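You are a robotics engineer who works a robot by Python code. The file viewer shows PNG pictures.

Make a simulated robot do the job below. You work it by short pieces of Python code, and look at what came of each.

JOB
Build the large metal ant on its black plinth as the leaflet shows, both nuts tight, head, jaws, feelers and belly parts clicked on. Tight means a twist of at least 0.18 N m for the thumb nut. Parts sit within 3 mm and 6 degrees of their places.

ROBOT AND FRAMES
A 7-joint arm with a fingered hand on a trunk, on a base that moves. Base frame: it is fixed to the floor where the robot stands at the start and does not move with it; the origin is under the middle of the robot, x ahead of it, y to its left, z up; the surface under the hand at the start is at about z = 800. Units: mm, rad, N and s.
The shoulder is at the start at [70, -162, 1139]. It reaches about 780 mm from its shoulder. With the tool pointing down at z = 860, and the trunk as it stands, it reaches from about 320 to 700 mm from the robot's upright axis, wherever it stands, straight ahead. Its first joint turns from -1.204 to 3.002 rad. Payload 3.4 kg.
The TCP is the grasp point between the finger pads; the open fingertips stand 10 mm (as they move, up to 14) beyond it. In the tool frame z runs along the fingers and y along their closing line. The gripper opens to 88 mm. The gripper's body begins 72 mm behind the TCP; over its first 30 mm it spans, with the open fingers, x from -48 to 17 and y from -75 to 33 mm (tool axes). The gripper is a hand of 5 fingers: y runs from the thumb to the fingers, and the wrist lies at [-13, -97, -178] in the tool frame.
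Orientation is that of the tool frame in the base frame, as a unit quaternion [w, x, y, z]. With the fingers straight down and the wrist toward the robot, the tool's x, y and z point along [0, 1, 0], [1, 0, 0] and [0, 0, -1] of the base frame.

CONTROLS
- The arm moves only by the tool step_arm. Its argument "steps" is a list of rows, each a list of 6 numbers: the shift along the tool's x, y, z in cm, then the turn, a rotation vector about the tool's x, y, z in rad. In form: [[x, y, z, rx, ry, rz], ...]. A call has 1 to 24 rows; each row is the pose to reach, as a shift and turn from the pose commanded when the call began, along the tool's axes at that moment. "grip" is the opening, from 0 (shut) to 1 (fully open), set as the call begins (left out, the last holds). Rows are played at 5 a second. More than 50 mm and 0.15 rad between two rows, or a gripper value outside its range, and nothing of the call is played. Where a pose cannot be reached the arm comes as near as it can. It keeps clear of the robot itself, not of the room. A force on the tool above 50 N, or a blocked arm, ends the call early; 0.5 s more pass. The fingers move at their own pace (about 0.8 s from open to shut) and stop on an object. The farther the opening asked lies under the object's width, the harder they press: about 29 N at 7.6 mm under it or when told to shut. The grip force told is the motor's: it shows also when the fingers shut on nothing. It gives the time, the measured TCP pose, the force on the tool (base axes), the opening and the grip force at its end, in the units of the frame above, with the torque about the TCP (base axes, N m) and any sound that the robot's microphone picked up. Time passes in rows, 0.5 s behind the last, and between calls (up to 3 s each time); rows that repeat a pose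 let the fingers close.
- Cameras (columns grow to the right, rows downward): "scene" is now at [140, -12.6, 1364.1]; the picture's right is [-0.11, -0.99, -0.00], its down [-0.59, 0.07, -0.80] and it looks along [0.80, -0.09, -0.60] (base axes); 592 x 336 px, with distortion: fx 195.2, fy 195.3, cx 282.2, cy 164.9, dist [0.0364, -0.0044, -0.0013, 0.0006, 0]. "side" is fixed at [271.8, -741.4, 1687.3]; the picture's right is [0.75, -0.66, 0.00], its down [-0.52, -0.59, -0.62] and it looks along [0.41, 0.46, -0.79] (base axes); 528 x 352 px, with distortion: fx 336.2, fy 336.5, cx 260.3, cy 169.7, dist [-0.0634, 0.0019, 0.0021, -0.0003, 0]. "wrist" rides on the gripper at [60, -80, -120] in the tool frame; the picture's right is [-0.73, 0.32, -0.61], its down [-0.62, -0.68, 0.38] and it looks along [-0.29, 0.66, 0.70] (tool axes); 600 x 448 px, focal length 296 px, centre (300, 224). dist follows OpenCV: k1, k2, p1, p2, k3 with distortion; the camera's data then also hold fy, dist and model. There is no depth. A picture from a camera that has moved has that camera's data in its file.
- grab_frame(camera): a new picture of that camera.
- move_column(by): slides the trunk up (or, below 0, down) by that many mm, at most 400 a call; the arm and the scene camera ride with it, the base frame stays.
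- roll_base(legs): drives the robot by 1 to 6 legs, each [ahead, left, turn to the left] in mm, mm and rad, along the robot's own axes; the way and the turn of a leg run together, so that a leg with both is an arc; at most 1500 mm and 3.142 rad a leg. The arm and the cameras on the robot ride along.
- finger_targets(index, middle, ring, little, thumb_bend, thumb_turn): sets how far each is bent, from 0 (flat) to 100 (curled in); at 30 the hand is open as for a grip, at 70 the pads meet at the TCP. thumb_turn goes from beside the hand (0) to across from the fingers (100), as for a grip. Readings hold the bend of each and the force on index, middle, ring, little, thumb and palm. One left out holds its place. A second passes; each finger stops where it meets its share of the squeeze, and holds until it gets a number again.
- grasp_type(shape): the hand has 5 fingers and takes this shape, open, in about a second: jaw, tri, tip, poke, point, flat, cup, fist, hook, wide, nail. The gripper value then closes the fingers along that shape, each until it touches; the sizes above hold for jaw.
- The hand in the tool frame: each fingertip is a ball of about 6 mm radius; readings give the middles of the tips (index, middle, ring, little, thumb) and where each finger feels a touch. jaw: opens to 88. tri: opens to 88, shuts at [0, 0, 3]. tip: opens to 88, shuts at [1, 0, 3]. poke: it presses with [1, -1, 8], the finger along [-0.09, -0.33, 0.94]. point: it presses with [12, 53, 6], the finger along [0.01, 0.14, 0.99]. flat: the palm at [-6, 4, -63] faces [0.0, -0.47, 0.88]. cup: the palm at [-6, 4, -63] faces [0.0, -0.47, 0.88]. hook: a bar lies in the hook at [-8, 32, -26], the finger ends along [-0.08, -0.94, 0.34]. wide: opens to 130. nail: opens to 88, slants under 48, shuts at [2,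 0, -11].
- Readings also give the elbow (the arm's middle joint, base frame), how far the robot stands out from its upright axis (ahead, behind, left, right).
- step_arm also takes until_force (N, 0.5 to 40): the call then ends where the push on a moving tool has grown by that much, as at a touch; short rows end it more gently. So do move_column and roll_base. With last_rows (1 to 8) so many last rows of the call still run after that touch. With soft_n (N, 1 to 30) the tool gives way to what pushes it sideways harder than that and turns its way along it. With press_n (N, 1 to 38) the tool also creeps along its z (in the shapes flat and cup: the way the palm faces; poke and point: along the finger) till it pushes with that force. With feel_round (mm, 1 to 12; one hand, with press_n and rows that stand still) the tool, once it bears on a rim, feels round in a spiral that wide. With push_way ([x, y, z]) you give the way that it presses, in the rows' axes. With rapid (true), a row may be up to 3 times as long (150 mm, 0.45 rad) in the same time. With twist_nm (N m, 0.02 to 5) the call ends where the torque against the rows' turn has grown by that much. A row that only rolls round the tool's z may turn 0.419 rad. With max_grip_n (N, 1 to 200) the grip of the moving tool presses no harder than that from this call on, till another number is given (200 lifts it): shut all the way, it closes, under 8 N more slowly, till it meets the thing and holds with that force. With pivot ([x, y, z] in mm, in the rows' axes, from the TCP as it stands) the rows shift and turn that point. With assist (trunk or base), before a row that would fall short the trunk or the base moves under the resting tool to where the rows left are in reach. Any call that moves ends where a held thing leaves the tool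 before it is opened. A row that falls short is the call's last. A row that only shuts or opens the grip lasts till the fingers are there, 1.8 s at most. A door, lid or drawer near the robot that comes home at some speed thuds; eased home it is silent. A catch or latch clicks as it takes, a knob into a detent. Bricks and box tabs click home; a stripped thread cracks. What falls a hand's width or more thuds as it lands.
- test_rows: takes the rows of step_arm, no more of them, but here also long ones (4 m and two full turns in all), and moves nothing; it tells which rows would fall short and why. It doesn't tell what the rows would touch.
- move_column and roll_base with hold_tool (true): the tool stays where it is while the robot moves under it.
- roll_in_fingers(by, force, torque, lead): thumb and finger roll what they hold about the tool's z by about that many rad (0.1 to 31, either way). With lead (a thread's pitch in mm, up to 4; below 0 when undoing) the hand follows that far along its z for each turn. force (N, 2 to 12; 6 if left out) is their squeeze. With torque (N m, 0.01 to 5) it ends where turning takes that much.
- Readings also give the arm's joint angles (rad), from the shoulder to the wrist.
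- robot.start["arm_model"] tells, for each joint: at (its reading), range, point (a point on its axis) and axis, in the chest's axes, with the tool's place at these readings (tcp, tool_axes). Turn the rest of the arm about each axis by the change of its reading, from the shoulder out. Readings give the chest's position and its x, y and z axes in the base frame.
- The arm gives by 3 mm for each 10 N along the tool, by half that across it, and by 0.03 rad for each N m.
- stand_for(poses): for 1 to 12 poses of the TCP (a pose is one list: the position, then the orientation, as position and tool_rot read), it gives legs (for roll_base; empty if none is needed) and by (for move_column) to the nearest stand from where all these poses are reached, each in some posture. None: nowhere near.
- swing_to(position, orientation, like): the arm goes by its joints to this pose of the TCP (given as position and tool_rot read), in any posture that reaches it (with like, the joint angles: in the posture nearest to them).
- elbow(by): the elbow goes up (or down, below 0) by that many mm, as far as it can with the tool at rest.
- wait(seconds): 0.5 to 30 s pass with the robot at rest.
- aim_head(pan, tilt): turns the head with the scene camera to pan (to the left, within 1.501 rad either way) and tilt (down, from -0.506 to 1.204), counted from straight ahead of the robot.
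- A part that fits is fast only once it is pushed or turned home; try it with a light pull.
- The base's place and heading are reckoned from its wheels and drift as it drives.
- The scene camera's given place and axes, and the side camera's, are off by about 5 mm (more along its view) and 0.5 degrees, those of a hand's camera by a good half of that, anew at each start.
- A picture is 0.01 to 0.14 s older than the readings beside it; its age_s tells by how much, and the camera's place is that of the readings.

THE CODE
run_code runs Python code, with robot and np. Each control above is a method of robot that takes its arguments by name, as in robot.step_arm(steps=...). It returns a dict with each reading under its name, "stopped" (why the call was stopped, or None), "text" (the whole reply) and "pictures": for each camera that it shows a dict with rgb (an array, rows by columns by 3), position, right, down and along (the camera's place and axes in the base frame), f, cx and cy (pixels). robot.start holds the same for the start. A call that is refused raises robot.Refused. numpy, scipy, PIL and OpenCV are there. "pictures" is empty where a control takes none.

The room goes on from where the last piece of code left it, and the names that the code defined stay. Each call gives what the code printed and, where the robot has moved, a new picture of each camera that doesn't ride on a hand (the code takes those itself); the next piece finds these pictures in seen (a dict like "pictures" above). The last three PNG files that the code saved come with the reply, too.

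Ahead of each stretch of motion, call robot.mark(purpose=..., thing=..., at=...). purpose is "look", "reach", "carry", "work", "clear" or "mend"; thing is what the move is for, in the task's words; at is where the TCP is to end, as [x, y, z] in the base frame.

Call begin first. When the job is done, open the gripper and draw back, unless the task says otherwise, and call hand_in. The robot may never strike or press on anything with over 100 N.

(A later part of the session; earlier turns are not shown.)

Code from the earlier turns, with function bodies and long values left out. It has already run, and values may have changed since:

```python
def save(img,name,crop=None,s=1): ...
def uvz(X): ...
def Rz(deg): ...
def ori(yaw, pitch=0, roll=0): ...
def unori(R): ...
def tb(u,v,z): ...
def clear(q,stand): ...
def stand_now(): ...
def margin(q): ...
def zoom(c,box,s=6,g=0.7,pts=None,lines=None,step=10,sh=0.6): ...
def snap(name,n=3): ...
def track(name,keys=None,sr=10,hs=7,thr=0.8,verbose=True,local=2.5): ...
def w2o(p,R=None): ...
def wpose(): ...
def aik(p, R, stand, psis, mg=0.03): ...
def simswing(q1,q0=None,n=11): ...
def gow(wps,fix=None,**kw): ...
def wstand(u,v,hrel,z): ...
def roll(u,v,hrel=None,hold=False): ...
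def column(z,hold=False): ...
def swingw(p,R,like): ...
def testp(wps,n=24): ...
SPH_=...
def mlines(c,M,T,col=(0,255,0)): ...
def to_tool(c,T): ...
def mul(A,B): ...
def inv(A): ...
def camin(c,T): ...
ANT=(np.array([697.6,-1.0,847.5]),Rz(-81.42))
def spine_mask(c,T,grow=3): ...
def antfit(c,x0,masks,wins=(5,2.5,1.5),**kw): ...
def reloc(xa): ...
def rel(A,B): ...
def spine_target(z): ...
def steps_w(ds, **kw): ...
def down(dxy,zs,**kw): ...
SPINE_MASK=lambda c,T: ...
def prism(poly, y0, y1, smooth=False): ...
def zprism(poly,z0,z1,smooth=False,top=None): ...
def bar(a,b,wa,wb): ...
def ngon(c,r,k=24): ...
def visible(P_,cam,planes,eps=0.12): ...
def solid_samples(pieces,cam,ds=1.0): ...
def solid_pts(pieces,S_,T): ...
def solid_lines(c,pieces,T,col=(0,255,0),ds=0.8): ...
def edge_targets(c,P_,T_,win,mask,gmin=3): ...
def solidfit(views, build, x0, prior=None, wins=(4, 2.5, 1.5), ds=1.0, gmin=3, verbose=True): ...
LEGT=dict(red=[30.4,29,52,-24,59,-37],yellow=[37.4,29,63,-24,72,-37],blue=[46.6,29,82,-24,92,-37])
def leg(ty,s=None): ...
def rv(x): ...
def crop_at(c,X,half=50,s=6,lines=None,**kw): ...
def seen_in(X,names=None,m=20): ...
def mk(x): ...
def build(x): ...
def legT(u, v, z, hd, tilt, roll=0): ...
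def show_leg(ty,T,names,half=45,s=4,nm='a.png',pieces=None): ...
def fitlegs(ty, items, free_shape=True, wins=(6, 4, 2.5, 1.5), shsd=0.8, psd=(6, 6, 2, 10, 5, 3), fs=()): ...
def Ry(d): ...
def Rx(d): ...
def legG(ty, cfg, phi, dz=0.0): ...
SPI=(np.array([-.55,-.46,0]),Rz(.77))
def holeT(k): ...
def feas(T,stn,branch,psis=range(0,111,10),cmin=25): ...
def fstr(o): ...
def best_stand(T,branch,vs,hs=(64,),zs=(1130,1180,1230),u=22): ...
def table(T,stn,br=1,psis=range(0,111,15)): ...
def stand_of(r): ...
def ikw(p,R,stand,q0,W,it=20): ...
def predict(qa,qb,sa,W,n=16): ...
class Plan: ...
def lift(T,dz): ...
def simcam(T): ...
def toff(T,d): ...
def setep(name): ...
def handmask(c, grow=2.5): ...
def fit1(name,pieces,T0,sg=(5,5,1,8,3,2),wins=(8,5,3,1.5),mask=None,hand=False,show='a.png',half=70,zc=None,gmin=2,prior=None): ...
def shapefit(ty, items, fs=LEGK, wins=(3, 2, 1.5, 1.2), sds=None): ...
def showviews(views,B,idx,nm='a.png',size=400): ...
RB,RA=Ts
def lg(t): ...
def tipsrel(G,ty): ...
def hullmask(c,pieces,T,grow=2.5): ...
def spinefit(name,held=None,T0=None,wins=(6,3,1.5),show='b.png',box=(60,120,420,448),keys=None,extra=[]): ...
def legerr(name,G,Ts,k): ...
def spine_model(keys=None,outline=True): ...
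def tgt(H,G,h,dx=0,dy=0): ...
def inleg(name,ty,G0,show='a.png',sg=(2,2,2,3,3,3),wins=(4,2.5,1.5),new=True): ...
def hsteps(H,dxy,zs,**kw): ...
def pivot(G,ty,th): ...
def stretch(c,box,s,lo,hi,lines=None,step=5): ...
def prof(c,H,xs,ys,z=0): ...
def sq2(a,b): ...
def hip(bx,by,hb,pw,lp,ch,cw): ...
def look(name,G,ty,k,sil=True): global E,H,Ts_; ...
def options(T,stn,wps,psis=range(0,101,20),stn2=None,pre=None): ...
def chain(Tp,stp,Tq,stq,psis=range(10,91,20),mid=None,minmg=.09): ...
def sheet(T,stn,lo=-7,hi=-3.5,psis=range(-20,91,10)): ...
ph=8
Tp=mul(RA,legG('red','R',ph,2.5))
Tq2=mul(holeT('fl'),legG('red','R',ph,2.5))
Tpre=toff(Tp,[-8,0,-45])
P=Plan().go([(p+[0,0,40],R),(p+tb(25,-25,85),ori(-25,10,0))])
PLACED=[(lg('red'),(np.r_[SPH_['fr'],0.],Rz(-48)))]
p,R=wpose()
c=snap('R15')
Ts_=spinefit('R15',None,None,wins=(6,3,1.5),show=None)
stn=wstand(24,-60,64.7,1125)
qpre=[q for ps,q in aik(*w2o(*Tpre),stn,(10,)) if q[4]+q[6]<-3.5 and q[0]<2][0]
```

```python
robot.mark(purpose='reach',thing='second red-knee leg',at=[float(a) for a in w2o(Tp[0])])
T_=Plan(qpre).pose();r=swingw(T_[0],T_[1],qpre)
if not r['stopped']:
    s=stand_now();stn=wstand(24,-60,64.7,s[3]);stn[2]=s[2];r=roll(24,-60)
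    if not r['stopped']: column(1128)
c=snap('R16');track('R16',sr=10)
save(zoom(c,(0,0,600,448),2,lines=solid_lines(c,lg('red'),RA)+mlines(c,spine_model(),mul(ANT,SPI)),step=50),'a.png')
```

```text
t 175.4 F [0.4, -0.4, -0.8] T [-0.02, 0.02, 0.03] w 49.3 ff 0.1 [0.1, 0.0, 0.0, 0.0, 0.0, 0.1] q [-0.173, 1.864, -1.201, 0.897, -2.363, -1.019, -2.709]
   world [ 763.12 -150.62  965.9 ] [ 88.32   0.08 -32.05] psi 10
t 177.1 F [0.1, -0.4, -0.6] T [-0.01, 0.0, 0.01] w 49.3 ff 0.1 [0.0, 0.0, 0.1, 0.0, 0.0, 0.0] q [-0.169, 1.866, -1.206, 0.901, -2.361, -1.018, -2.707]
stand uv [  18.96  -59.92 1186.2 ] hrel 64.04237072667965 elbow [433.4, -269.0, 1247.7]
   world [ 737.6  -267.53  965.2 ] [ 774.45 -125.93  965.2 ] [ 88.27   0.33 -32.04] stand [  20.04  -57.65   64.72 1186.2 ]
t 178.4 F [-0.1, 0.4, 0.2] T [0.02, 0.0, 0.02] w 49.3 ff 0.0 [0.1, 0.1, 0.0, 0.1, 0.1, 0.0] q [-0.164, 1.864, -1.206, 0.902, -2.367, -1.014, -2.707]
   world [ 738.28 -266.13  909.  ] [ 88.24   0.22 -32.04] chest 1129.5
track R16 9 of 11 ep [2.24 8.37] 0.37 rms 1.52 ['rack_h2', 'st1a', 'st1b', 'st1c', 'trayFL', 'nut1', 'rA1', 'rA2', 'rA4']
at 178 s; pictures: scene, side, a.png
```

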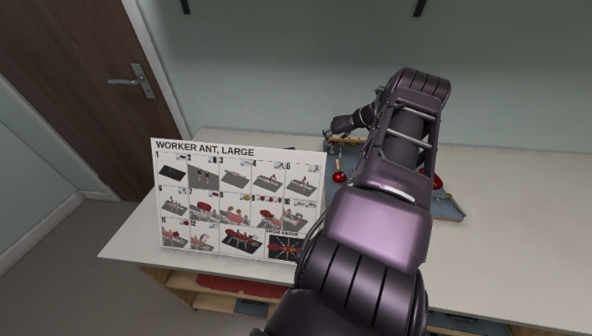

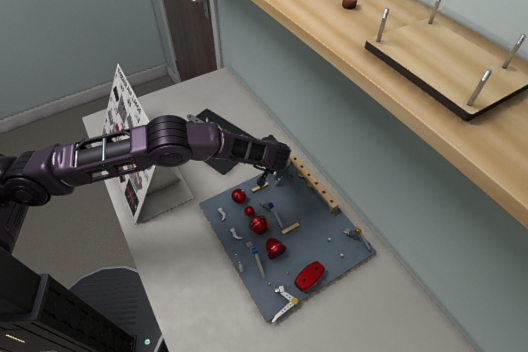

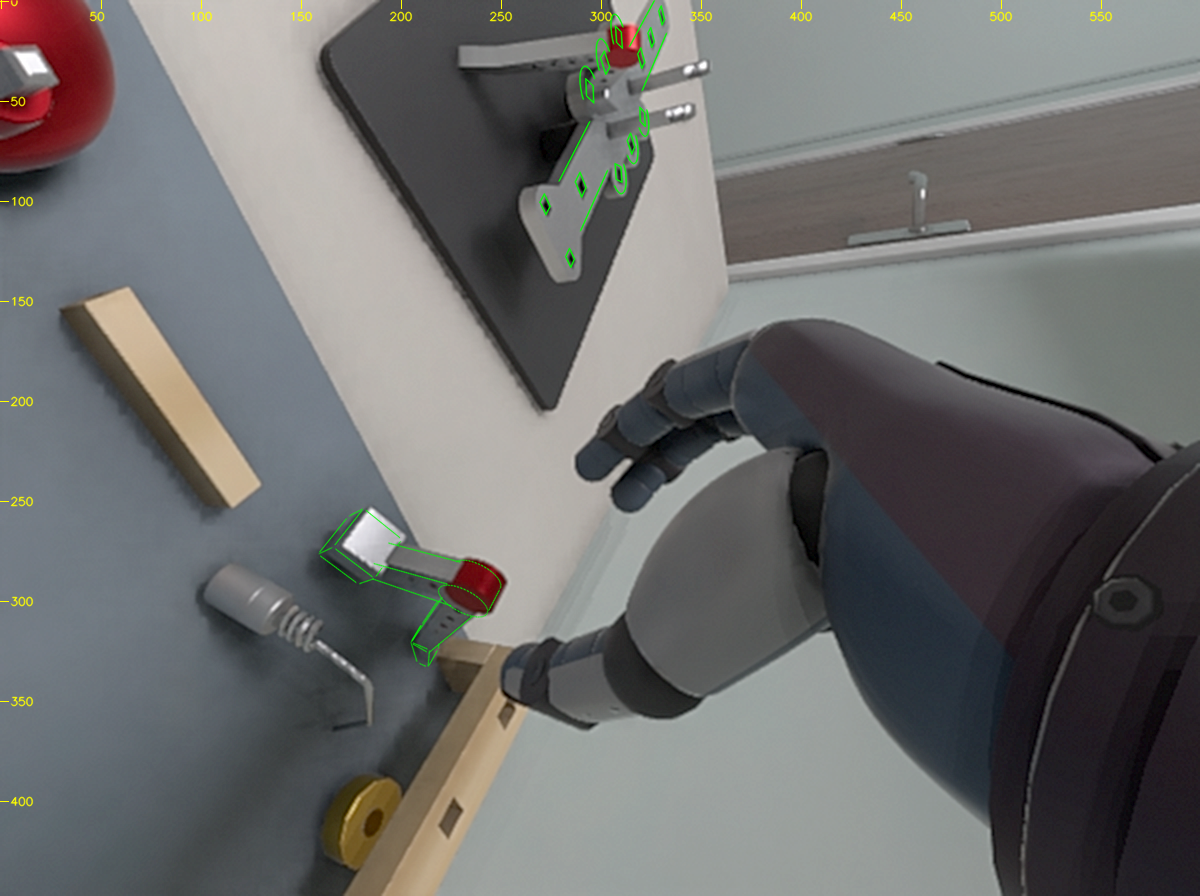

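```python
RA2=fit1('R16',lg('red'),RA,sg=(4,4,0.7,2,1,1),wins=(5,3,1.5),show=None);print(uvz(RA2[0]))
Tp=toff(mul(RA2,legG('red','R',8,2.0)),[0.0,0,0]);print(unori(Tp[1]))
P=Plan().go([toff(Tp,[0,0,-18]),Tp])
def tipsW(c,T,ty): return [(T[1].T@(c['tp']+c['tR']@np.array(t)-T[0])-[LEGT[ty][0],0,LEGT[ty][1]]).round(1).tolist() for i,t in enumerate(c['r']['fingertips']) if i in (0,1,4)]
if P.o[:,0].all():
    r=gow([toff(Tp,[0,0,-18]),(*Tp,12)],v=20,grip=0.34,fix=0.)
    c=snap('R17');T_=fit1('R17',lg('red'),RA2,sg=(2,2,.7,2,1,1),wins=(5,3,1.5));print(tipsW(c,T_,'red'))
```

```text
solidfit n [410] median 0.17 
  x [ 743.41 -267.8   825.9    -2.08  -24.22   -0.06] 
  sd [0.36 0.21 0.35 0.24 0.15 0.22]
[ 780.2  -125.12  825.9 ]
[ 87.9   -0.05 -32.22]
go       ok clr  63 mg 0.10 |q6| 1.01 [-0.91  1.6  -0.16  0.52 -2.76 -1.05 -2.52] psi 29 clr 63 [ 793. -123.  866.] [ 88.  -0. -32.]
t 180.0 F [0.4, 1.0, -0.4] T [-0.01, 0.0, -0.01] w 28.6 ff 0.1 [0.1, 0.1, 0.0, 0.1, 0.0, 0.1] q [-0.26, 1.627, -0.827, 0.597, -2.74, -1.019, -2.539]
   world [ 756.92 -269.11  864.6 ] [ 87.86  -0.26 -32.05] err [-0.01 -0.85 -1.4 ] psi 28 clear 69
solidfit n [346] median 0.23 
  x [ 741.48 -268.31  826.16   -2.35  -24.39    0.11] 
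  sd [0.3  0.22 0.24 0.25 0.14 0.24]
[[-5.6, 20.8, -6.0], [8.1, 20.6, -4.6], [1.3, -22.1, -4.9]]
at 180 s; pictures: scene, side, a.png
```

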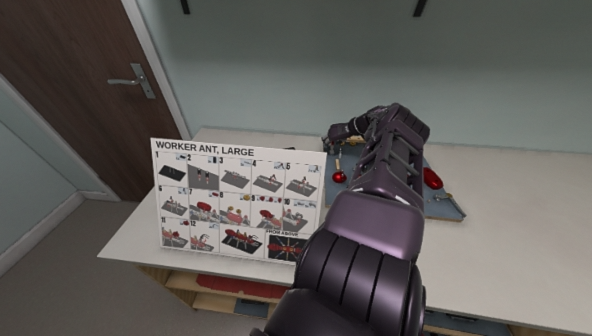

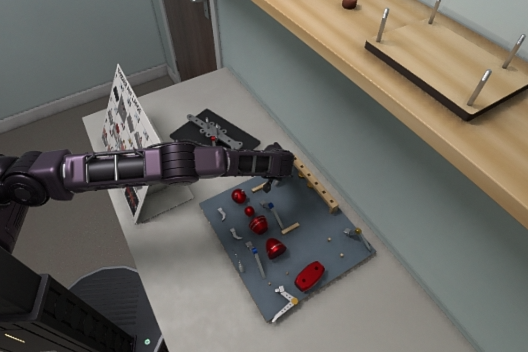

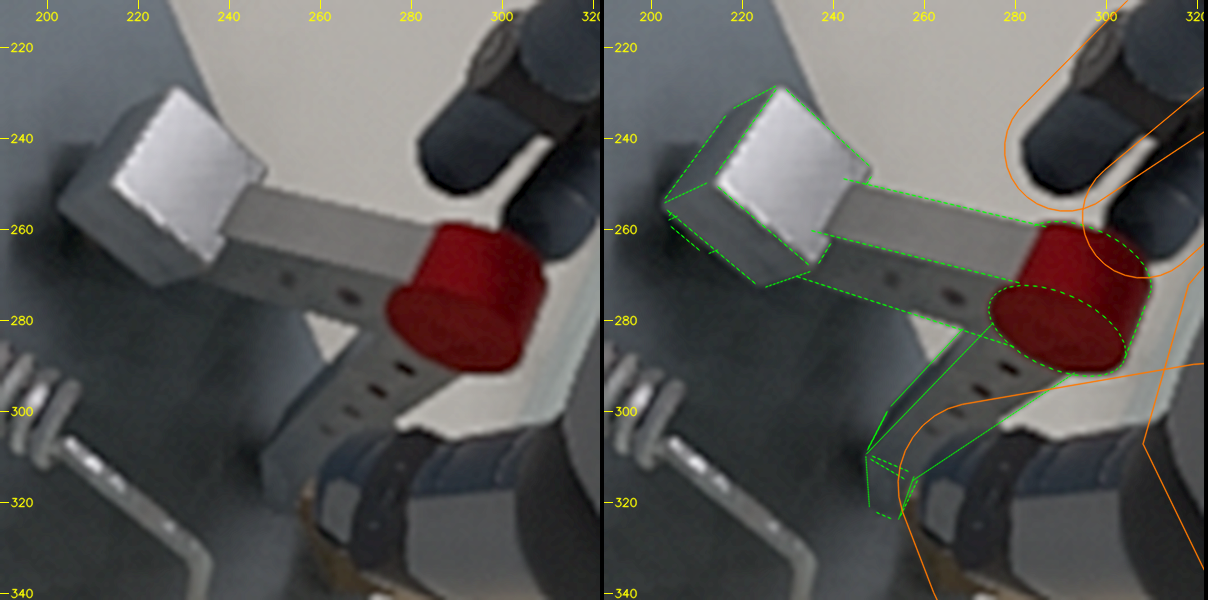

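```python
d_=T_[1]@np.array([-2.8,0.6,1.3])
r=steps_w([d_*.7,d_,d_,d_,d_],grip=0.0,max_grip_n=12)
c=snap('R18');Gh=inleg('R18','red',to_tool(c,T_),new=False,wins=(6,3,2,1.5))
Tq=mul(holeT('fl'),inv(Gh));print(uvz(Tq[0]),unori(Tq[1]))
p,R=wpose();w1=[(p+tb(-12,0,18),R),(p+tb(-20,10,65),R),(lift(Tq,60)[0]+tb(15,-35,0),Tq[1]),lift(Tq,28)]
Plan().go(w1).go([Tq]);testp(w1+[Tq])
```

```text
t 182.2 F [-0.5, 1.4, -0.1] T [0.0, 0.02, 0.04] w 2.4 ff 12.2 [6.9, 6.3, 0.1, 0.0, 12.6, 0.0] q [-0.271, 1.672, -0.93, 0.672, -2.592, -1.004, -2.608]
   > mean force: [0.17, -0.08, 0.16]
   > touch: [[6.7, 1.8, 2.6], [-5.6, 3.4, 2.5], -, -, [0.0, -7.4, 2.0]]
   moved [-3.71  1.16 -0.2 ] world [ 753.21 -267.95  864.4 ] [ 87.86  -0.26 -32.05] clear 73
solidfit n [297] median 0.23 
  x [  30.92   -3.23   24.89 -180.27   -8.03 -181.09] 
  sd [0.1  0.24 0.38 0.29 0.18 0.24]
[[-10.1, 7.8, -5.4], [4.9, 8.4, -3.1], [-2.0, -8.0, -3.3]]
[742.03 100.43 876.52] [57.08  1.13 -8.03]
go       ok clr  75 mg 0.29 |q6| 0.56 [-0.86  2.27 -0.52  1.17 -2.22 -0.56 -1.82] psi 3 clr 88 [742. 100. 905.] [57.  1. -8.]
go       ok clr  72 mg 0.21 |q6| 0.53 [-0.94  2.22 -0.43  1.14 -2.2  -0.53 -1.87] psi 5 clr 72 [742. 100. 877.] [57.  1. -8.]
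every row is in reach
at 182 s; pictures: scene, side, a.png
```

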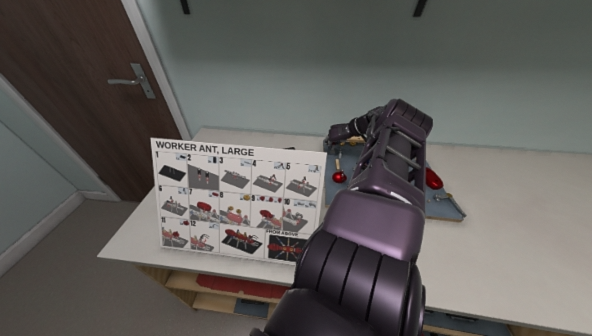

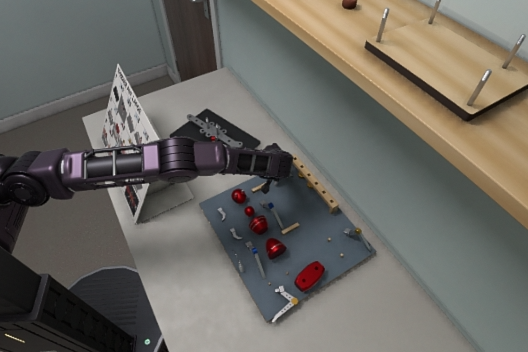

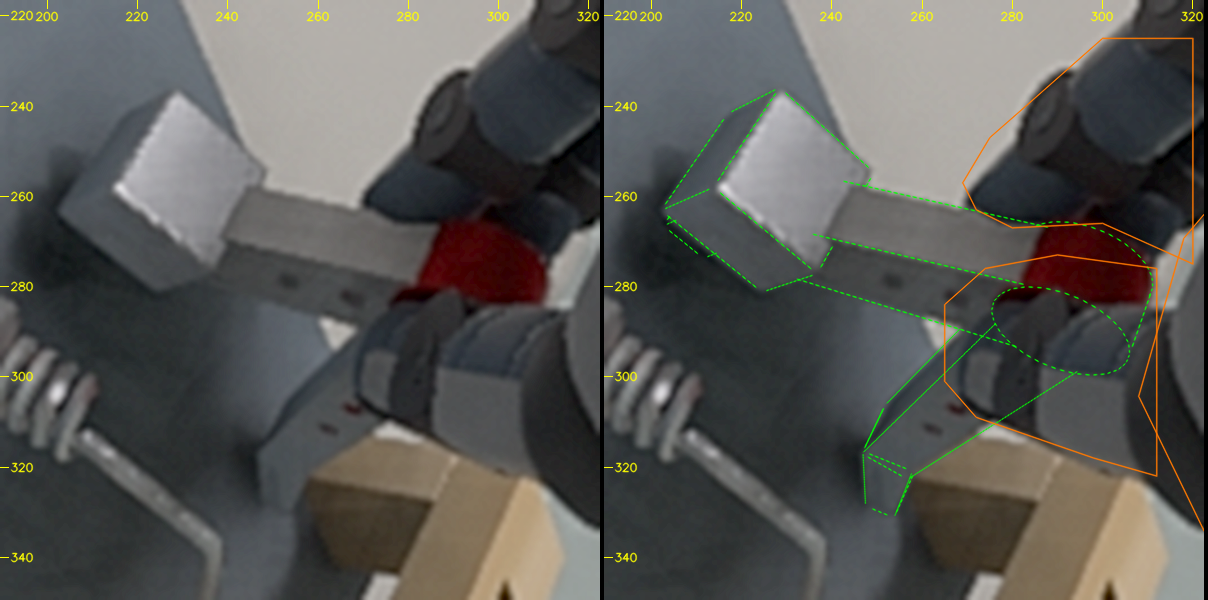

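```python
robot.mark(purpose='carry',thing='second red-knee leg',at=[float(a) for a in w2o(Tq[0])])
w1=[(p+tb(-12,0,18),R,12),(p+tb(-20,10,65),R),(lift(Tq,60)[0]+tb(15,-35,0),Tq[1]),(lift(Tq,27)[0]+tb(1.5,-1,0),Tq[1],20)]
r=gow(w1,v=35,fix=0)
Gh=inleg('R19','red',Gh);Ts_=spinefit('R19',(lg('red'),Gh),None,wins=(8,4,2,1.5));H,L,E=legerr('R19',Gh,Ts_,'fl')
```

```text
t 186.2 F [-0.1, 0.2, 0.1] T [0.01, -0.01, -0.04] w 2.3 ff 12.3 [6.2, 5.7, 0.1, 0.0, 11.8, 0.0] q [-0.846, 2.292, -0.553, 1.194, -2.166, -0.574, -1.864]
   > touch: [[8.1, 2.4, 4.0], [-7.8, 3.6, 3.4], -, -, [-0.2, -6.8, 1.8]]
   world [751.01 -40.36 904.4 ] [57.45  1.17 -7.91] err [ 1.94 -0.04  0.88] psi 2 clear 90
solidfit n [304] median 0.23 
  x [ 29.65  -3.34  26.14 180.76  -6.15 177.53] 
  sd [0.1  0.22 0.37 0.29 0.18 0.23]
[[-10.8, 7.6, -4.8], [5.2, 9.3, -4.0], [-2.4, -8.0, -3.2]]
edgefit n 785 median 0.13 x [699.66   1.2  845.72 -80.73  -0.02   0.69] sd [0.05 0.07 0.13 0.04 0.09 0.17]
leg in hole frame [ 3.81 -2.15 28.36 -0.6  -1.22 -1.65] peg tip [ 4.06 -2.49 16.66]
at 186 s; pictures: scene, side, a.png, b.png
```

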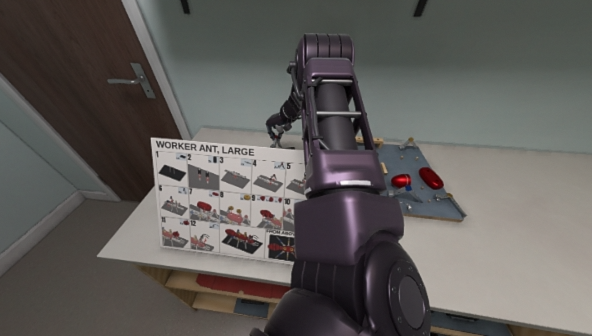

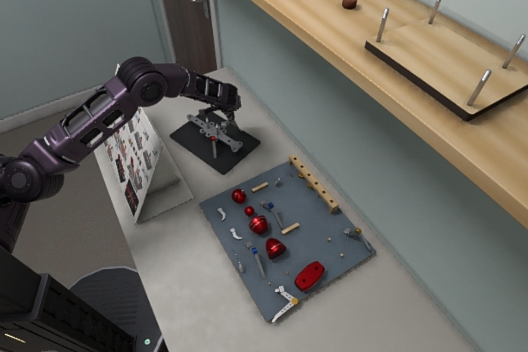

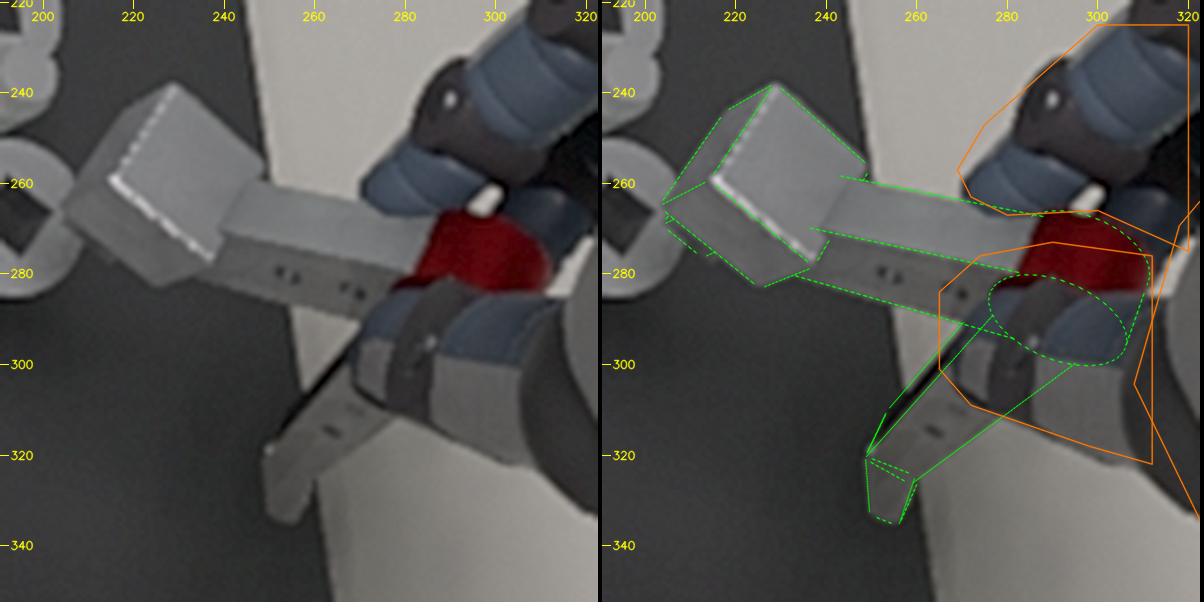

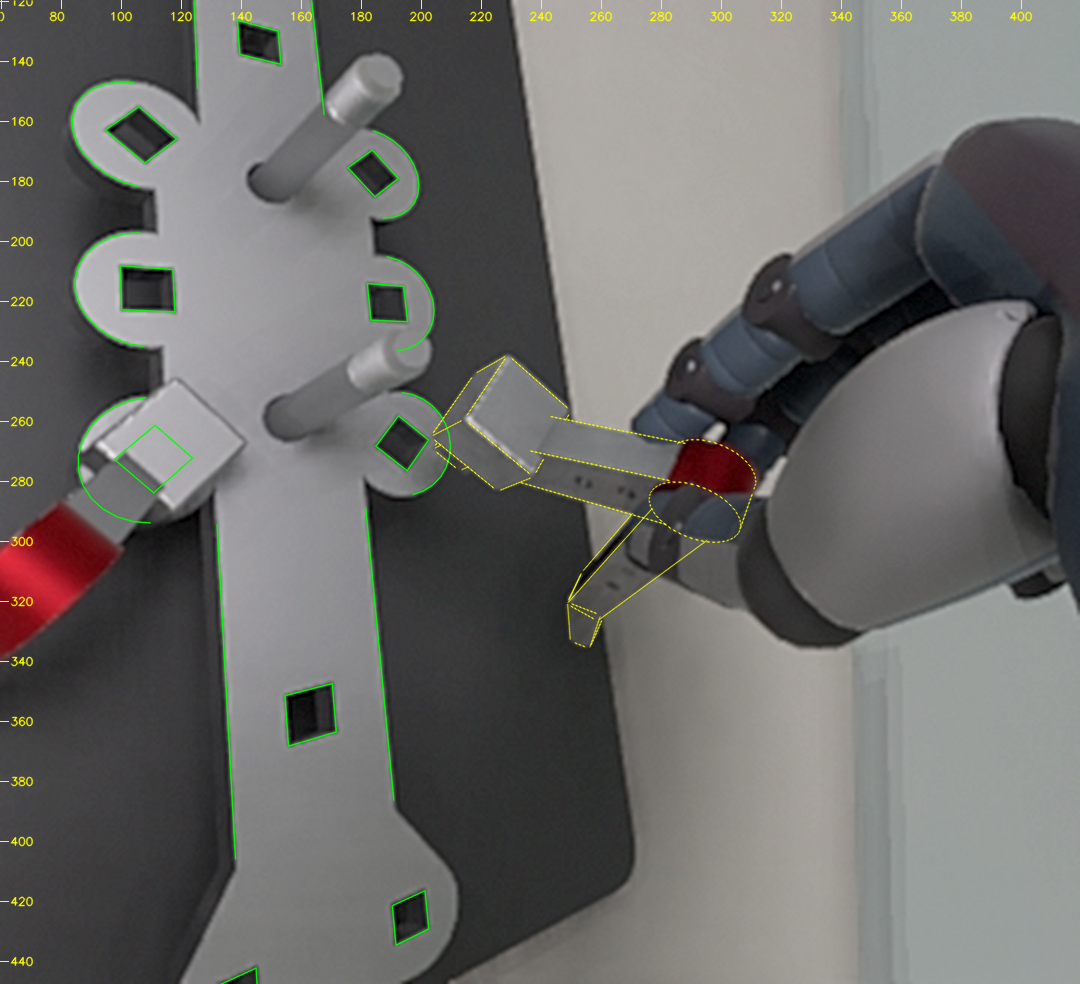

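```python
r=gow([tgt(H,Gh,19,0.6,-0.35),tgt(H,Gh,14.0,0.6,-0.35)],v=6,fix=0)
G19=Gh;Gh=look('R20',Gh,'red','fl');legerr('R20',G19,Ts_,'fl');
```

```text
t 187.7 F [0.0, 0.1, -0.3] T [0.0, -0.01, 0.03] w 0.8 ff 11.7 [6.1, 5.7, 0.0, 0.0, 11.9, 0.0] q [-0.869, 2.238, -0.492, 1.187, -2.152, -0.565, -1.915]
   > touch: [[7.4, 0.8, 3.8], [-6.4, 3.2, 3.8], -, -, [-1.3, -7.3, 3.7]]
   world [747.18 -38.   889.9 ] [57.91  3.03 -6.64] err [-2.47 -0.09  0.35] psi 5 clear 81
solidfit n [308] median 0.22 
  x [  29.88   -4.88   26.02 -182.88   -7.71  178.24] 
  sd [0.1  0.21 0.37 0.25 0.16 0.25]
[[-8.8, 8.5, -4.4], [4.7, 9.5, -2.6], [-2.4, -8.7, -3.3]]
edgefit n 737 median 0.13 x [698.18   1.02 846.62 -80.66  -0.07   0.64] sd [0.05 0.08 0.14 0.04 0.09 0.16]
leg in hole frame [-0.55 -2.27 13.51  3.47  1.47  0.59] peg tip [-0.85 -2.16  1.81]
y     [-6.  -5.6 -5.2 -4.8 -4.4 -4.  -3.6 -3.2 -2.8 -2.4 -2.  -1.6 -1.2 -0.8 -0.4  0.   0.4  0.8]
      [47. 45. 44. 42. 38. 36. 40. 47. 59. 69. 72. 72. 72. 72. 72. 73. 74. 75.] [-45. -86. 153.]
leg in hole frame [-0.32 -0.72 13.48 -0.2   0.07  0.28] peg tip [-0.34 -0.67  1.78]
at 188 s; pictures: scene, side, a.png, b.png
```

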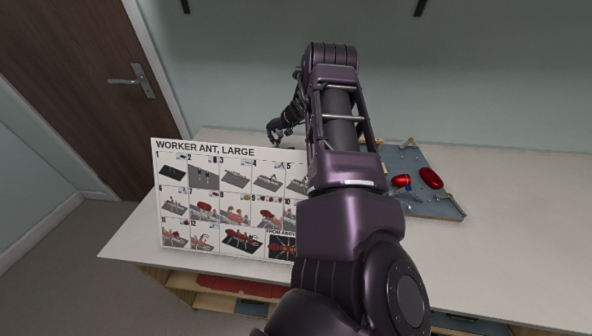

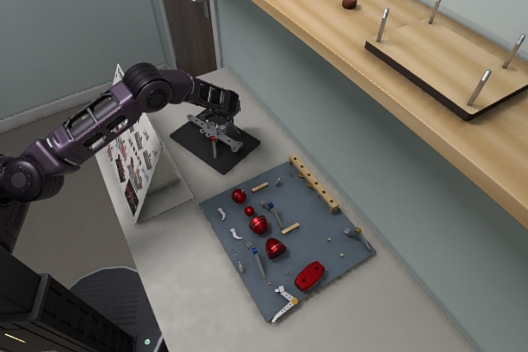

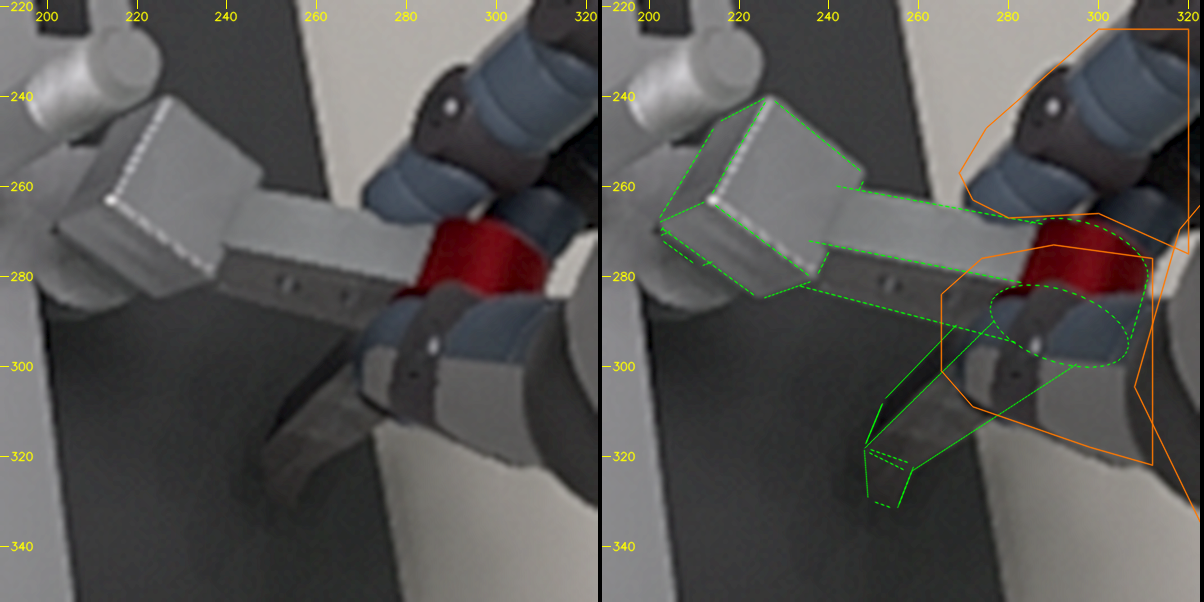

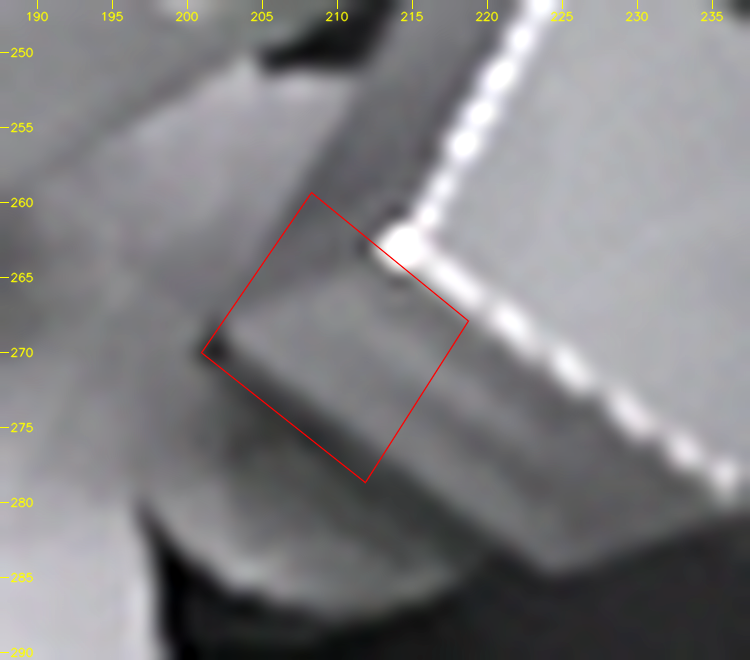

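```python
r=gow([tgt(H,Gh,14.3,0.6,-0.35)],v=2,w=0.04,fix=0)
G20=Gh;Gh=look('R21',Gh,'red','fl');legerr('R21',G20,Ts_,'fl');print(r['bend'],r['fingertips'])
```

```text
t 188.7 F [0.2, -0.1, -0.1] T [-0.03, 0.0, 0.01] w 2.0 ff 11.6 [7.1, 5.9, 0.0, 0.1, 12.6, 0.1] q [-0.838, 2.257, -0.499, 1.241, -2.122, -0.473, -1.92]
   > touch: [[6.9, 1.7, 3.2], [-7.4, 2.9, 3.6], -, -, [0.0, -7.3, 1.7]]
   world [748.77 -37.59 892.  ] [54.39  2.47 -8.25] err [0.82 0.22 0.64] psi 6 clear 81
solidfit n [308] median 0.23 
  x [ 30.15  -4.29  26.06 178.62  -7.37 177.38] 
  sd [0.1  0.21 0.37 0.26 0.17 0.23]
[[-9.6, 8.2, -4.9], [4.8, 9.5, -2.6], [-1.9, -8.4, -3.1]]
edgefit n 763 median 0.13 x [698.72   1.45 846.24 -80.85  -0.07   0.65] sd [0.05 0.07 0.13 0.04 0.09 0.15]
leg in hole frame [ 0.81  0.37 15.2  -1.43 -0.42 -0.75] peg tip [0.89 0.22 3.5 ]
y     [-6.  -5.6 -5.2 -4.8 -4.4 -4.  -3.6 -3.2 -2.8 -2.4 -2.  -1.6 -1.2 -0.8 -0.4  0.   0.4  0.8]
      [73. 72. 72. 71. 60. 40. 24. 19. 21. 22. 22. 23. 28. 38. 45. 47. 51. 60.] [-52. -79. 154.]
leg in hole frame [ 1.04 -0.24 15.26  0.07 -0.13 -0.09] peg tip [ 1.06 -0.25  3.56]
[69.0, 69.0, 100.0, 100.0, 66.0, 100.0] [[8.0, 5.6, 4.0], [-6.5, 7.3, 3.6], [-21.7, -4.5, -55.3], [-30.7, -5.0, -58.9], [-0.3, -10.7, 2.5]]
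at 189 s; pictures: scene, side, a.png, b.png
```

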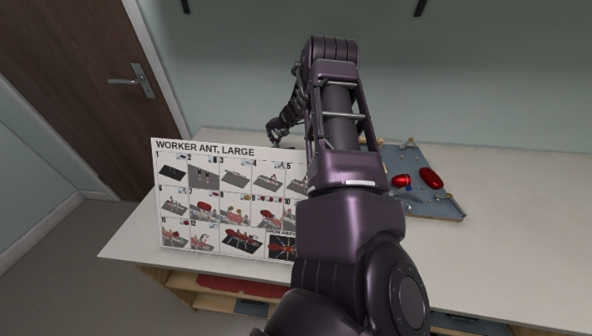

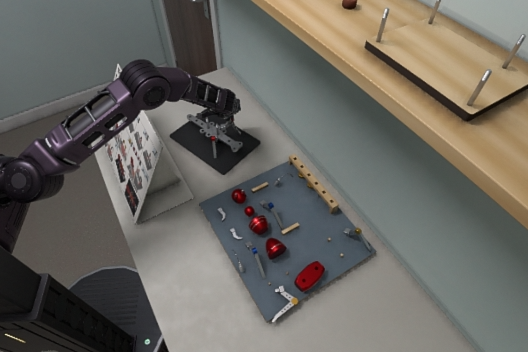

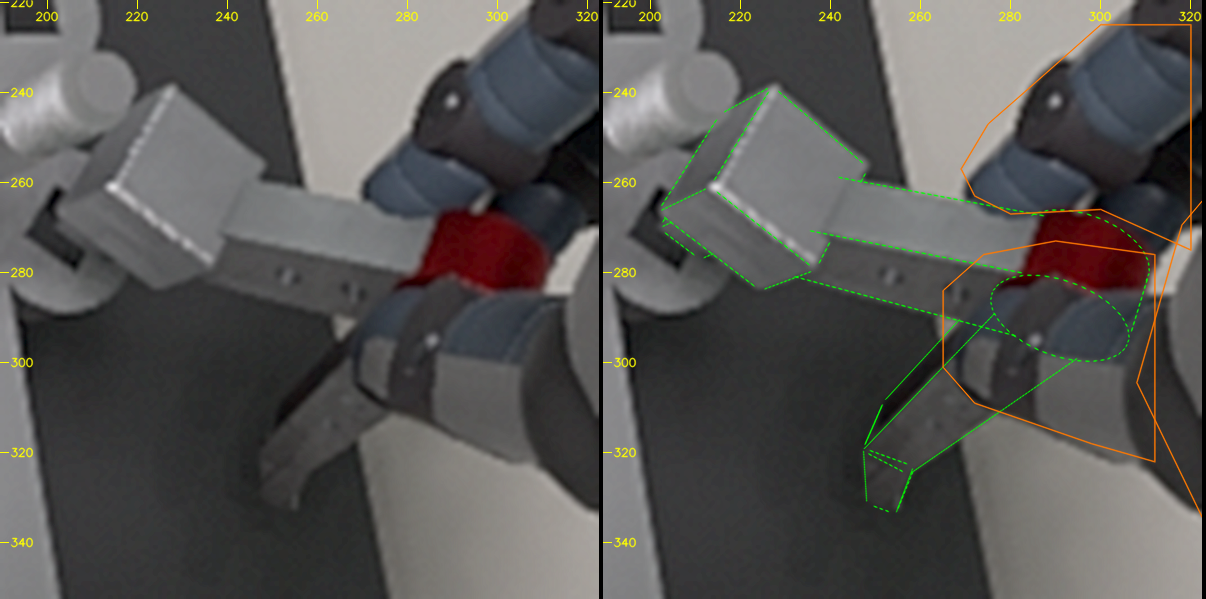

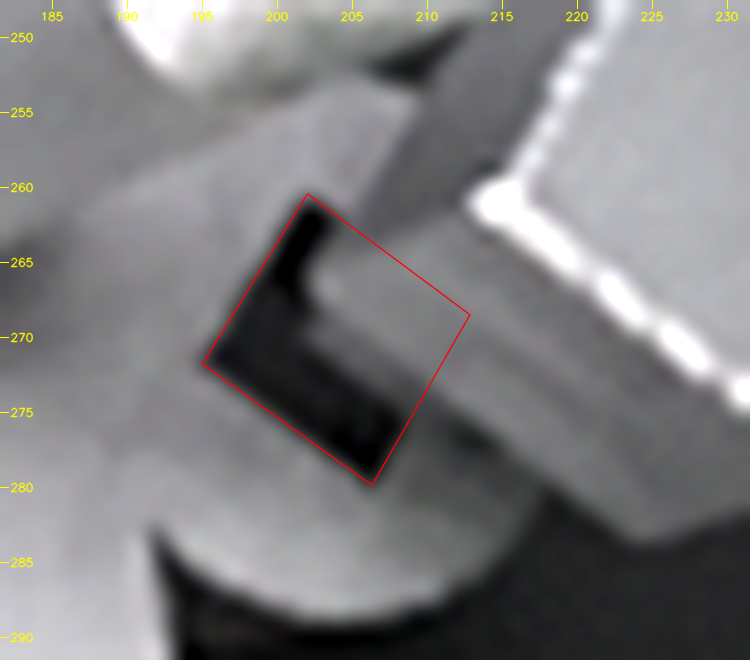

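```python
r=hsteps(H,[-0.35,-0.55],[0.8,2,3,4,4.8])
G21=Gh;Gh=look('R22',Gh,'red','fl');print(r['bend'],r['fingertips'])
```

```text
t 190.0 F [0.5, 0.8, -0.3] T [0.01, 0.01, 0.01] w 2.0 ff 11.4 [6.3, 6.7, 0.0, 0.0, 12.5, 0.1] q [-0.845, 2.244, -0.485, 1.243, -2.119, -0.463, -1.936]
   > touch: [[7.7, 0.6, 2.6], [-6.3, 3.7, 3.2], -, -, [0.2, -6.9, 3.2]]
   moved [-1.09 -0.61 -4.  ] world [747.68 -38.2  888.  ] [54.39  2.47 -8.25] clear 79
solidfit n [287] median 0.21 
  x [ 29.72  -3.98  26.77 179.13  -6.09 178.04] 
  sd [0.11 0.22 0.39 0.27 0.19 0.26]
[[-9.6, 8.4, -4.8], [3.8, 8.7, -1.9], [-1.7, -8.1, -3.0]]
edgefit n 744 median 0.13 x [698.53   1.6  847.28 -80.81  -0.02   0.64] sd [0.05 0.07 0.12 0.04 0.08 0.15]
leg in hole frame [ 0.94 -0.51  9.57 -2.02 -1.73 -0.05] peg tip [ 1.29 -0.53 -2.13]
y     [-6.  -5.6 -5.2 -4.8 -4.4 -4.  -3.6 -3.2 -2.8 -2.4 -2.  -1.6 -1.2 -0.8 -0.4  0.   0.4  0.8]
      [50. 48. 47. 46. 42. 38. 41. 53. 64. 68. 69. 69. 69. 69. 70. 71. 72. 72.] [-52. -80. 149.]
[69.0, 70.0, 100.0, 100.0, 66.0, 100.0] [[8.0, 5.6, 4.0], [-5.6, 6.2, 2.6], [-21.7, -4.5, -55.3], [-30.7, -5.0, -58.9], [-0.3, -10.7, 2.5]]
at 190 s; pictures: scene, side, a.png, b.png
```

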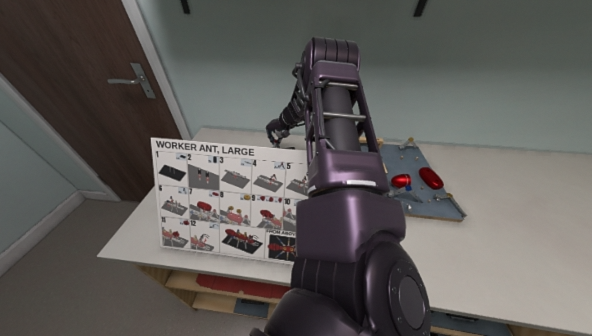

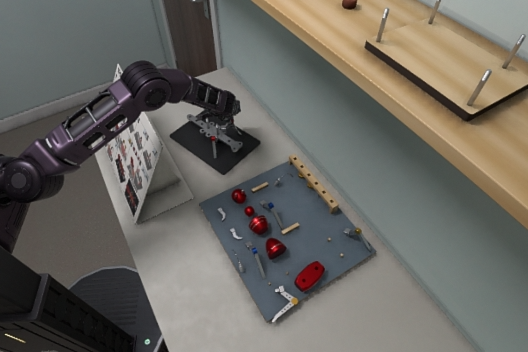

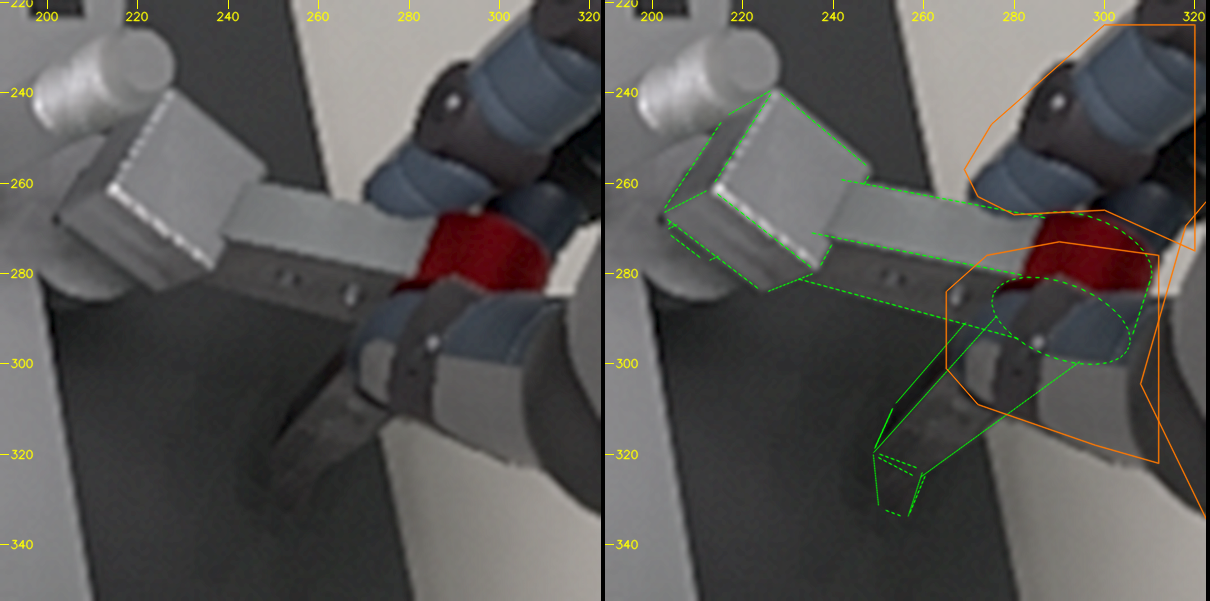

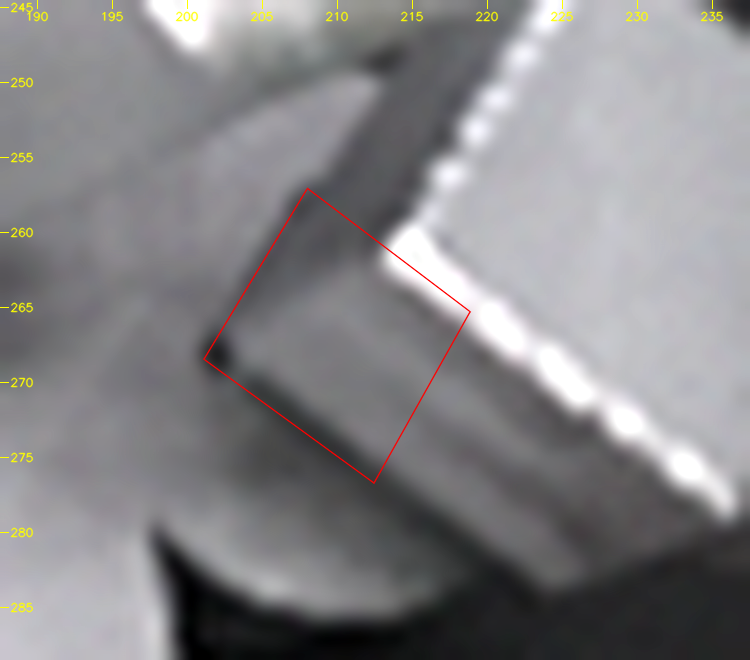

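```python
r=hsteps(H,[-0.5,0],[0.8,1.8,3,4])
Gh=look('R23',Gh,'red','fl');print(r['bend'],r['fingertips'])
```

```text
t 191.2 F [-0.1, 0.3, -0.5] T [0.01, 0.01, 0.01] w 2.0 ff 11.9 [6.4, 6.6, 0.0, 0.0, 12.5, 0.0] q [-0.855, 2.238, -0.473, 1.239, -2.117, -0.457, -1.943]
   > touch: [[7.1, 0.9, 3.3], [-6.2, 1.9, 2.7], -, -, [0.0, -7.3, 3.1]]
   moved [-1.1  -0.41 -5.5 ] world [746.58 -38.61 882.5 ] [54.28  2.4  -8.39] clear 77
solidfit n [286] median 0.26 
  x [ 29.95  -3.67  26.33 179.36  -6.79 178.42] 
  sd [0.1  0.22 0.38 0.27 0.19 0.25]
[[-9.7, 8.3, -5.0], [3.7, 8.7, -2.0], [-1.8, -8.1, -3.0]]
edgefit n 742 median 0.12 x [697.63   0.9  845.88 -81.64  -0.17   0.65] sd [0.05 0.07 0.13 0.04 0.09 0.14]
leg in hole frame [ 0.51  0.45  5.73 -1.51 -1.03  0.4 ] peg tip [ 0.72  0.53 -5.97]
y     [-6.  -5.6 -5.2 -4.8 -4.4 -4.  -3.6 -3.2 -2.8 -2.4 -2.  -1.6 -1.2 -0.8 -0.4  0.   0.4  0.8]
      [45. 42. 38. 35. 42. 54. 60. 61. 61. 61. 62. 63. 66. 68. 68. 67. 65. 63.] [-52. -81. 145.]
[69.0, 70.0, 100.0, 100.0, 66.0, 100.0] [[8.0, 5.6, 4.0], [-5.6, 6.2, 2.6], [-21.7, -4.5, -55.3], [-30.7, -5.0, -58.9], [-0.3, -10.7, 2.5]]
at 191 s; pictures: scene, side, a.png, b.png
```

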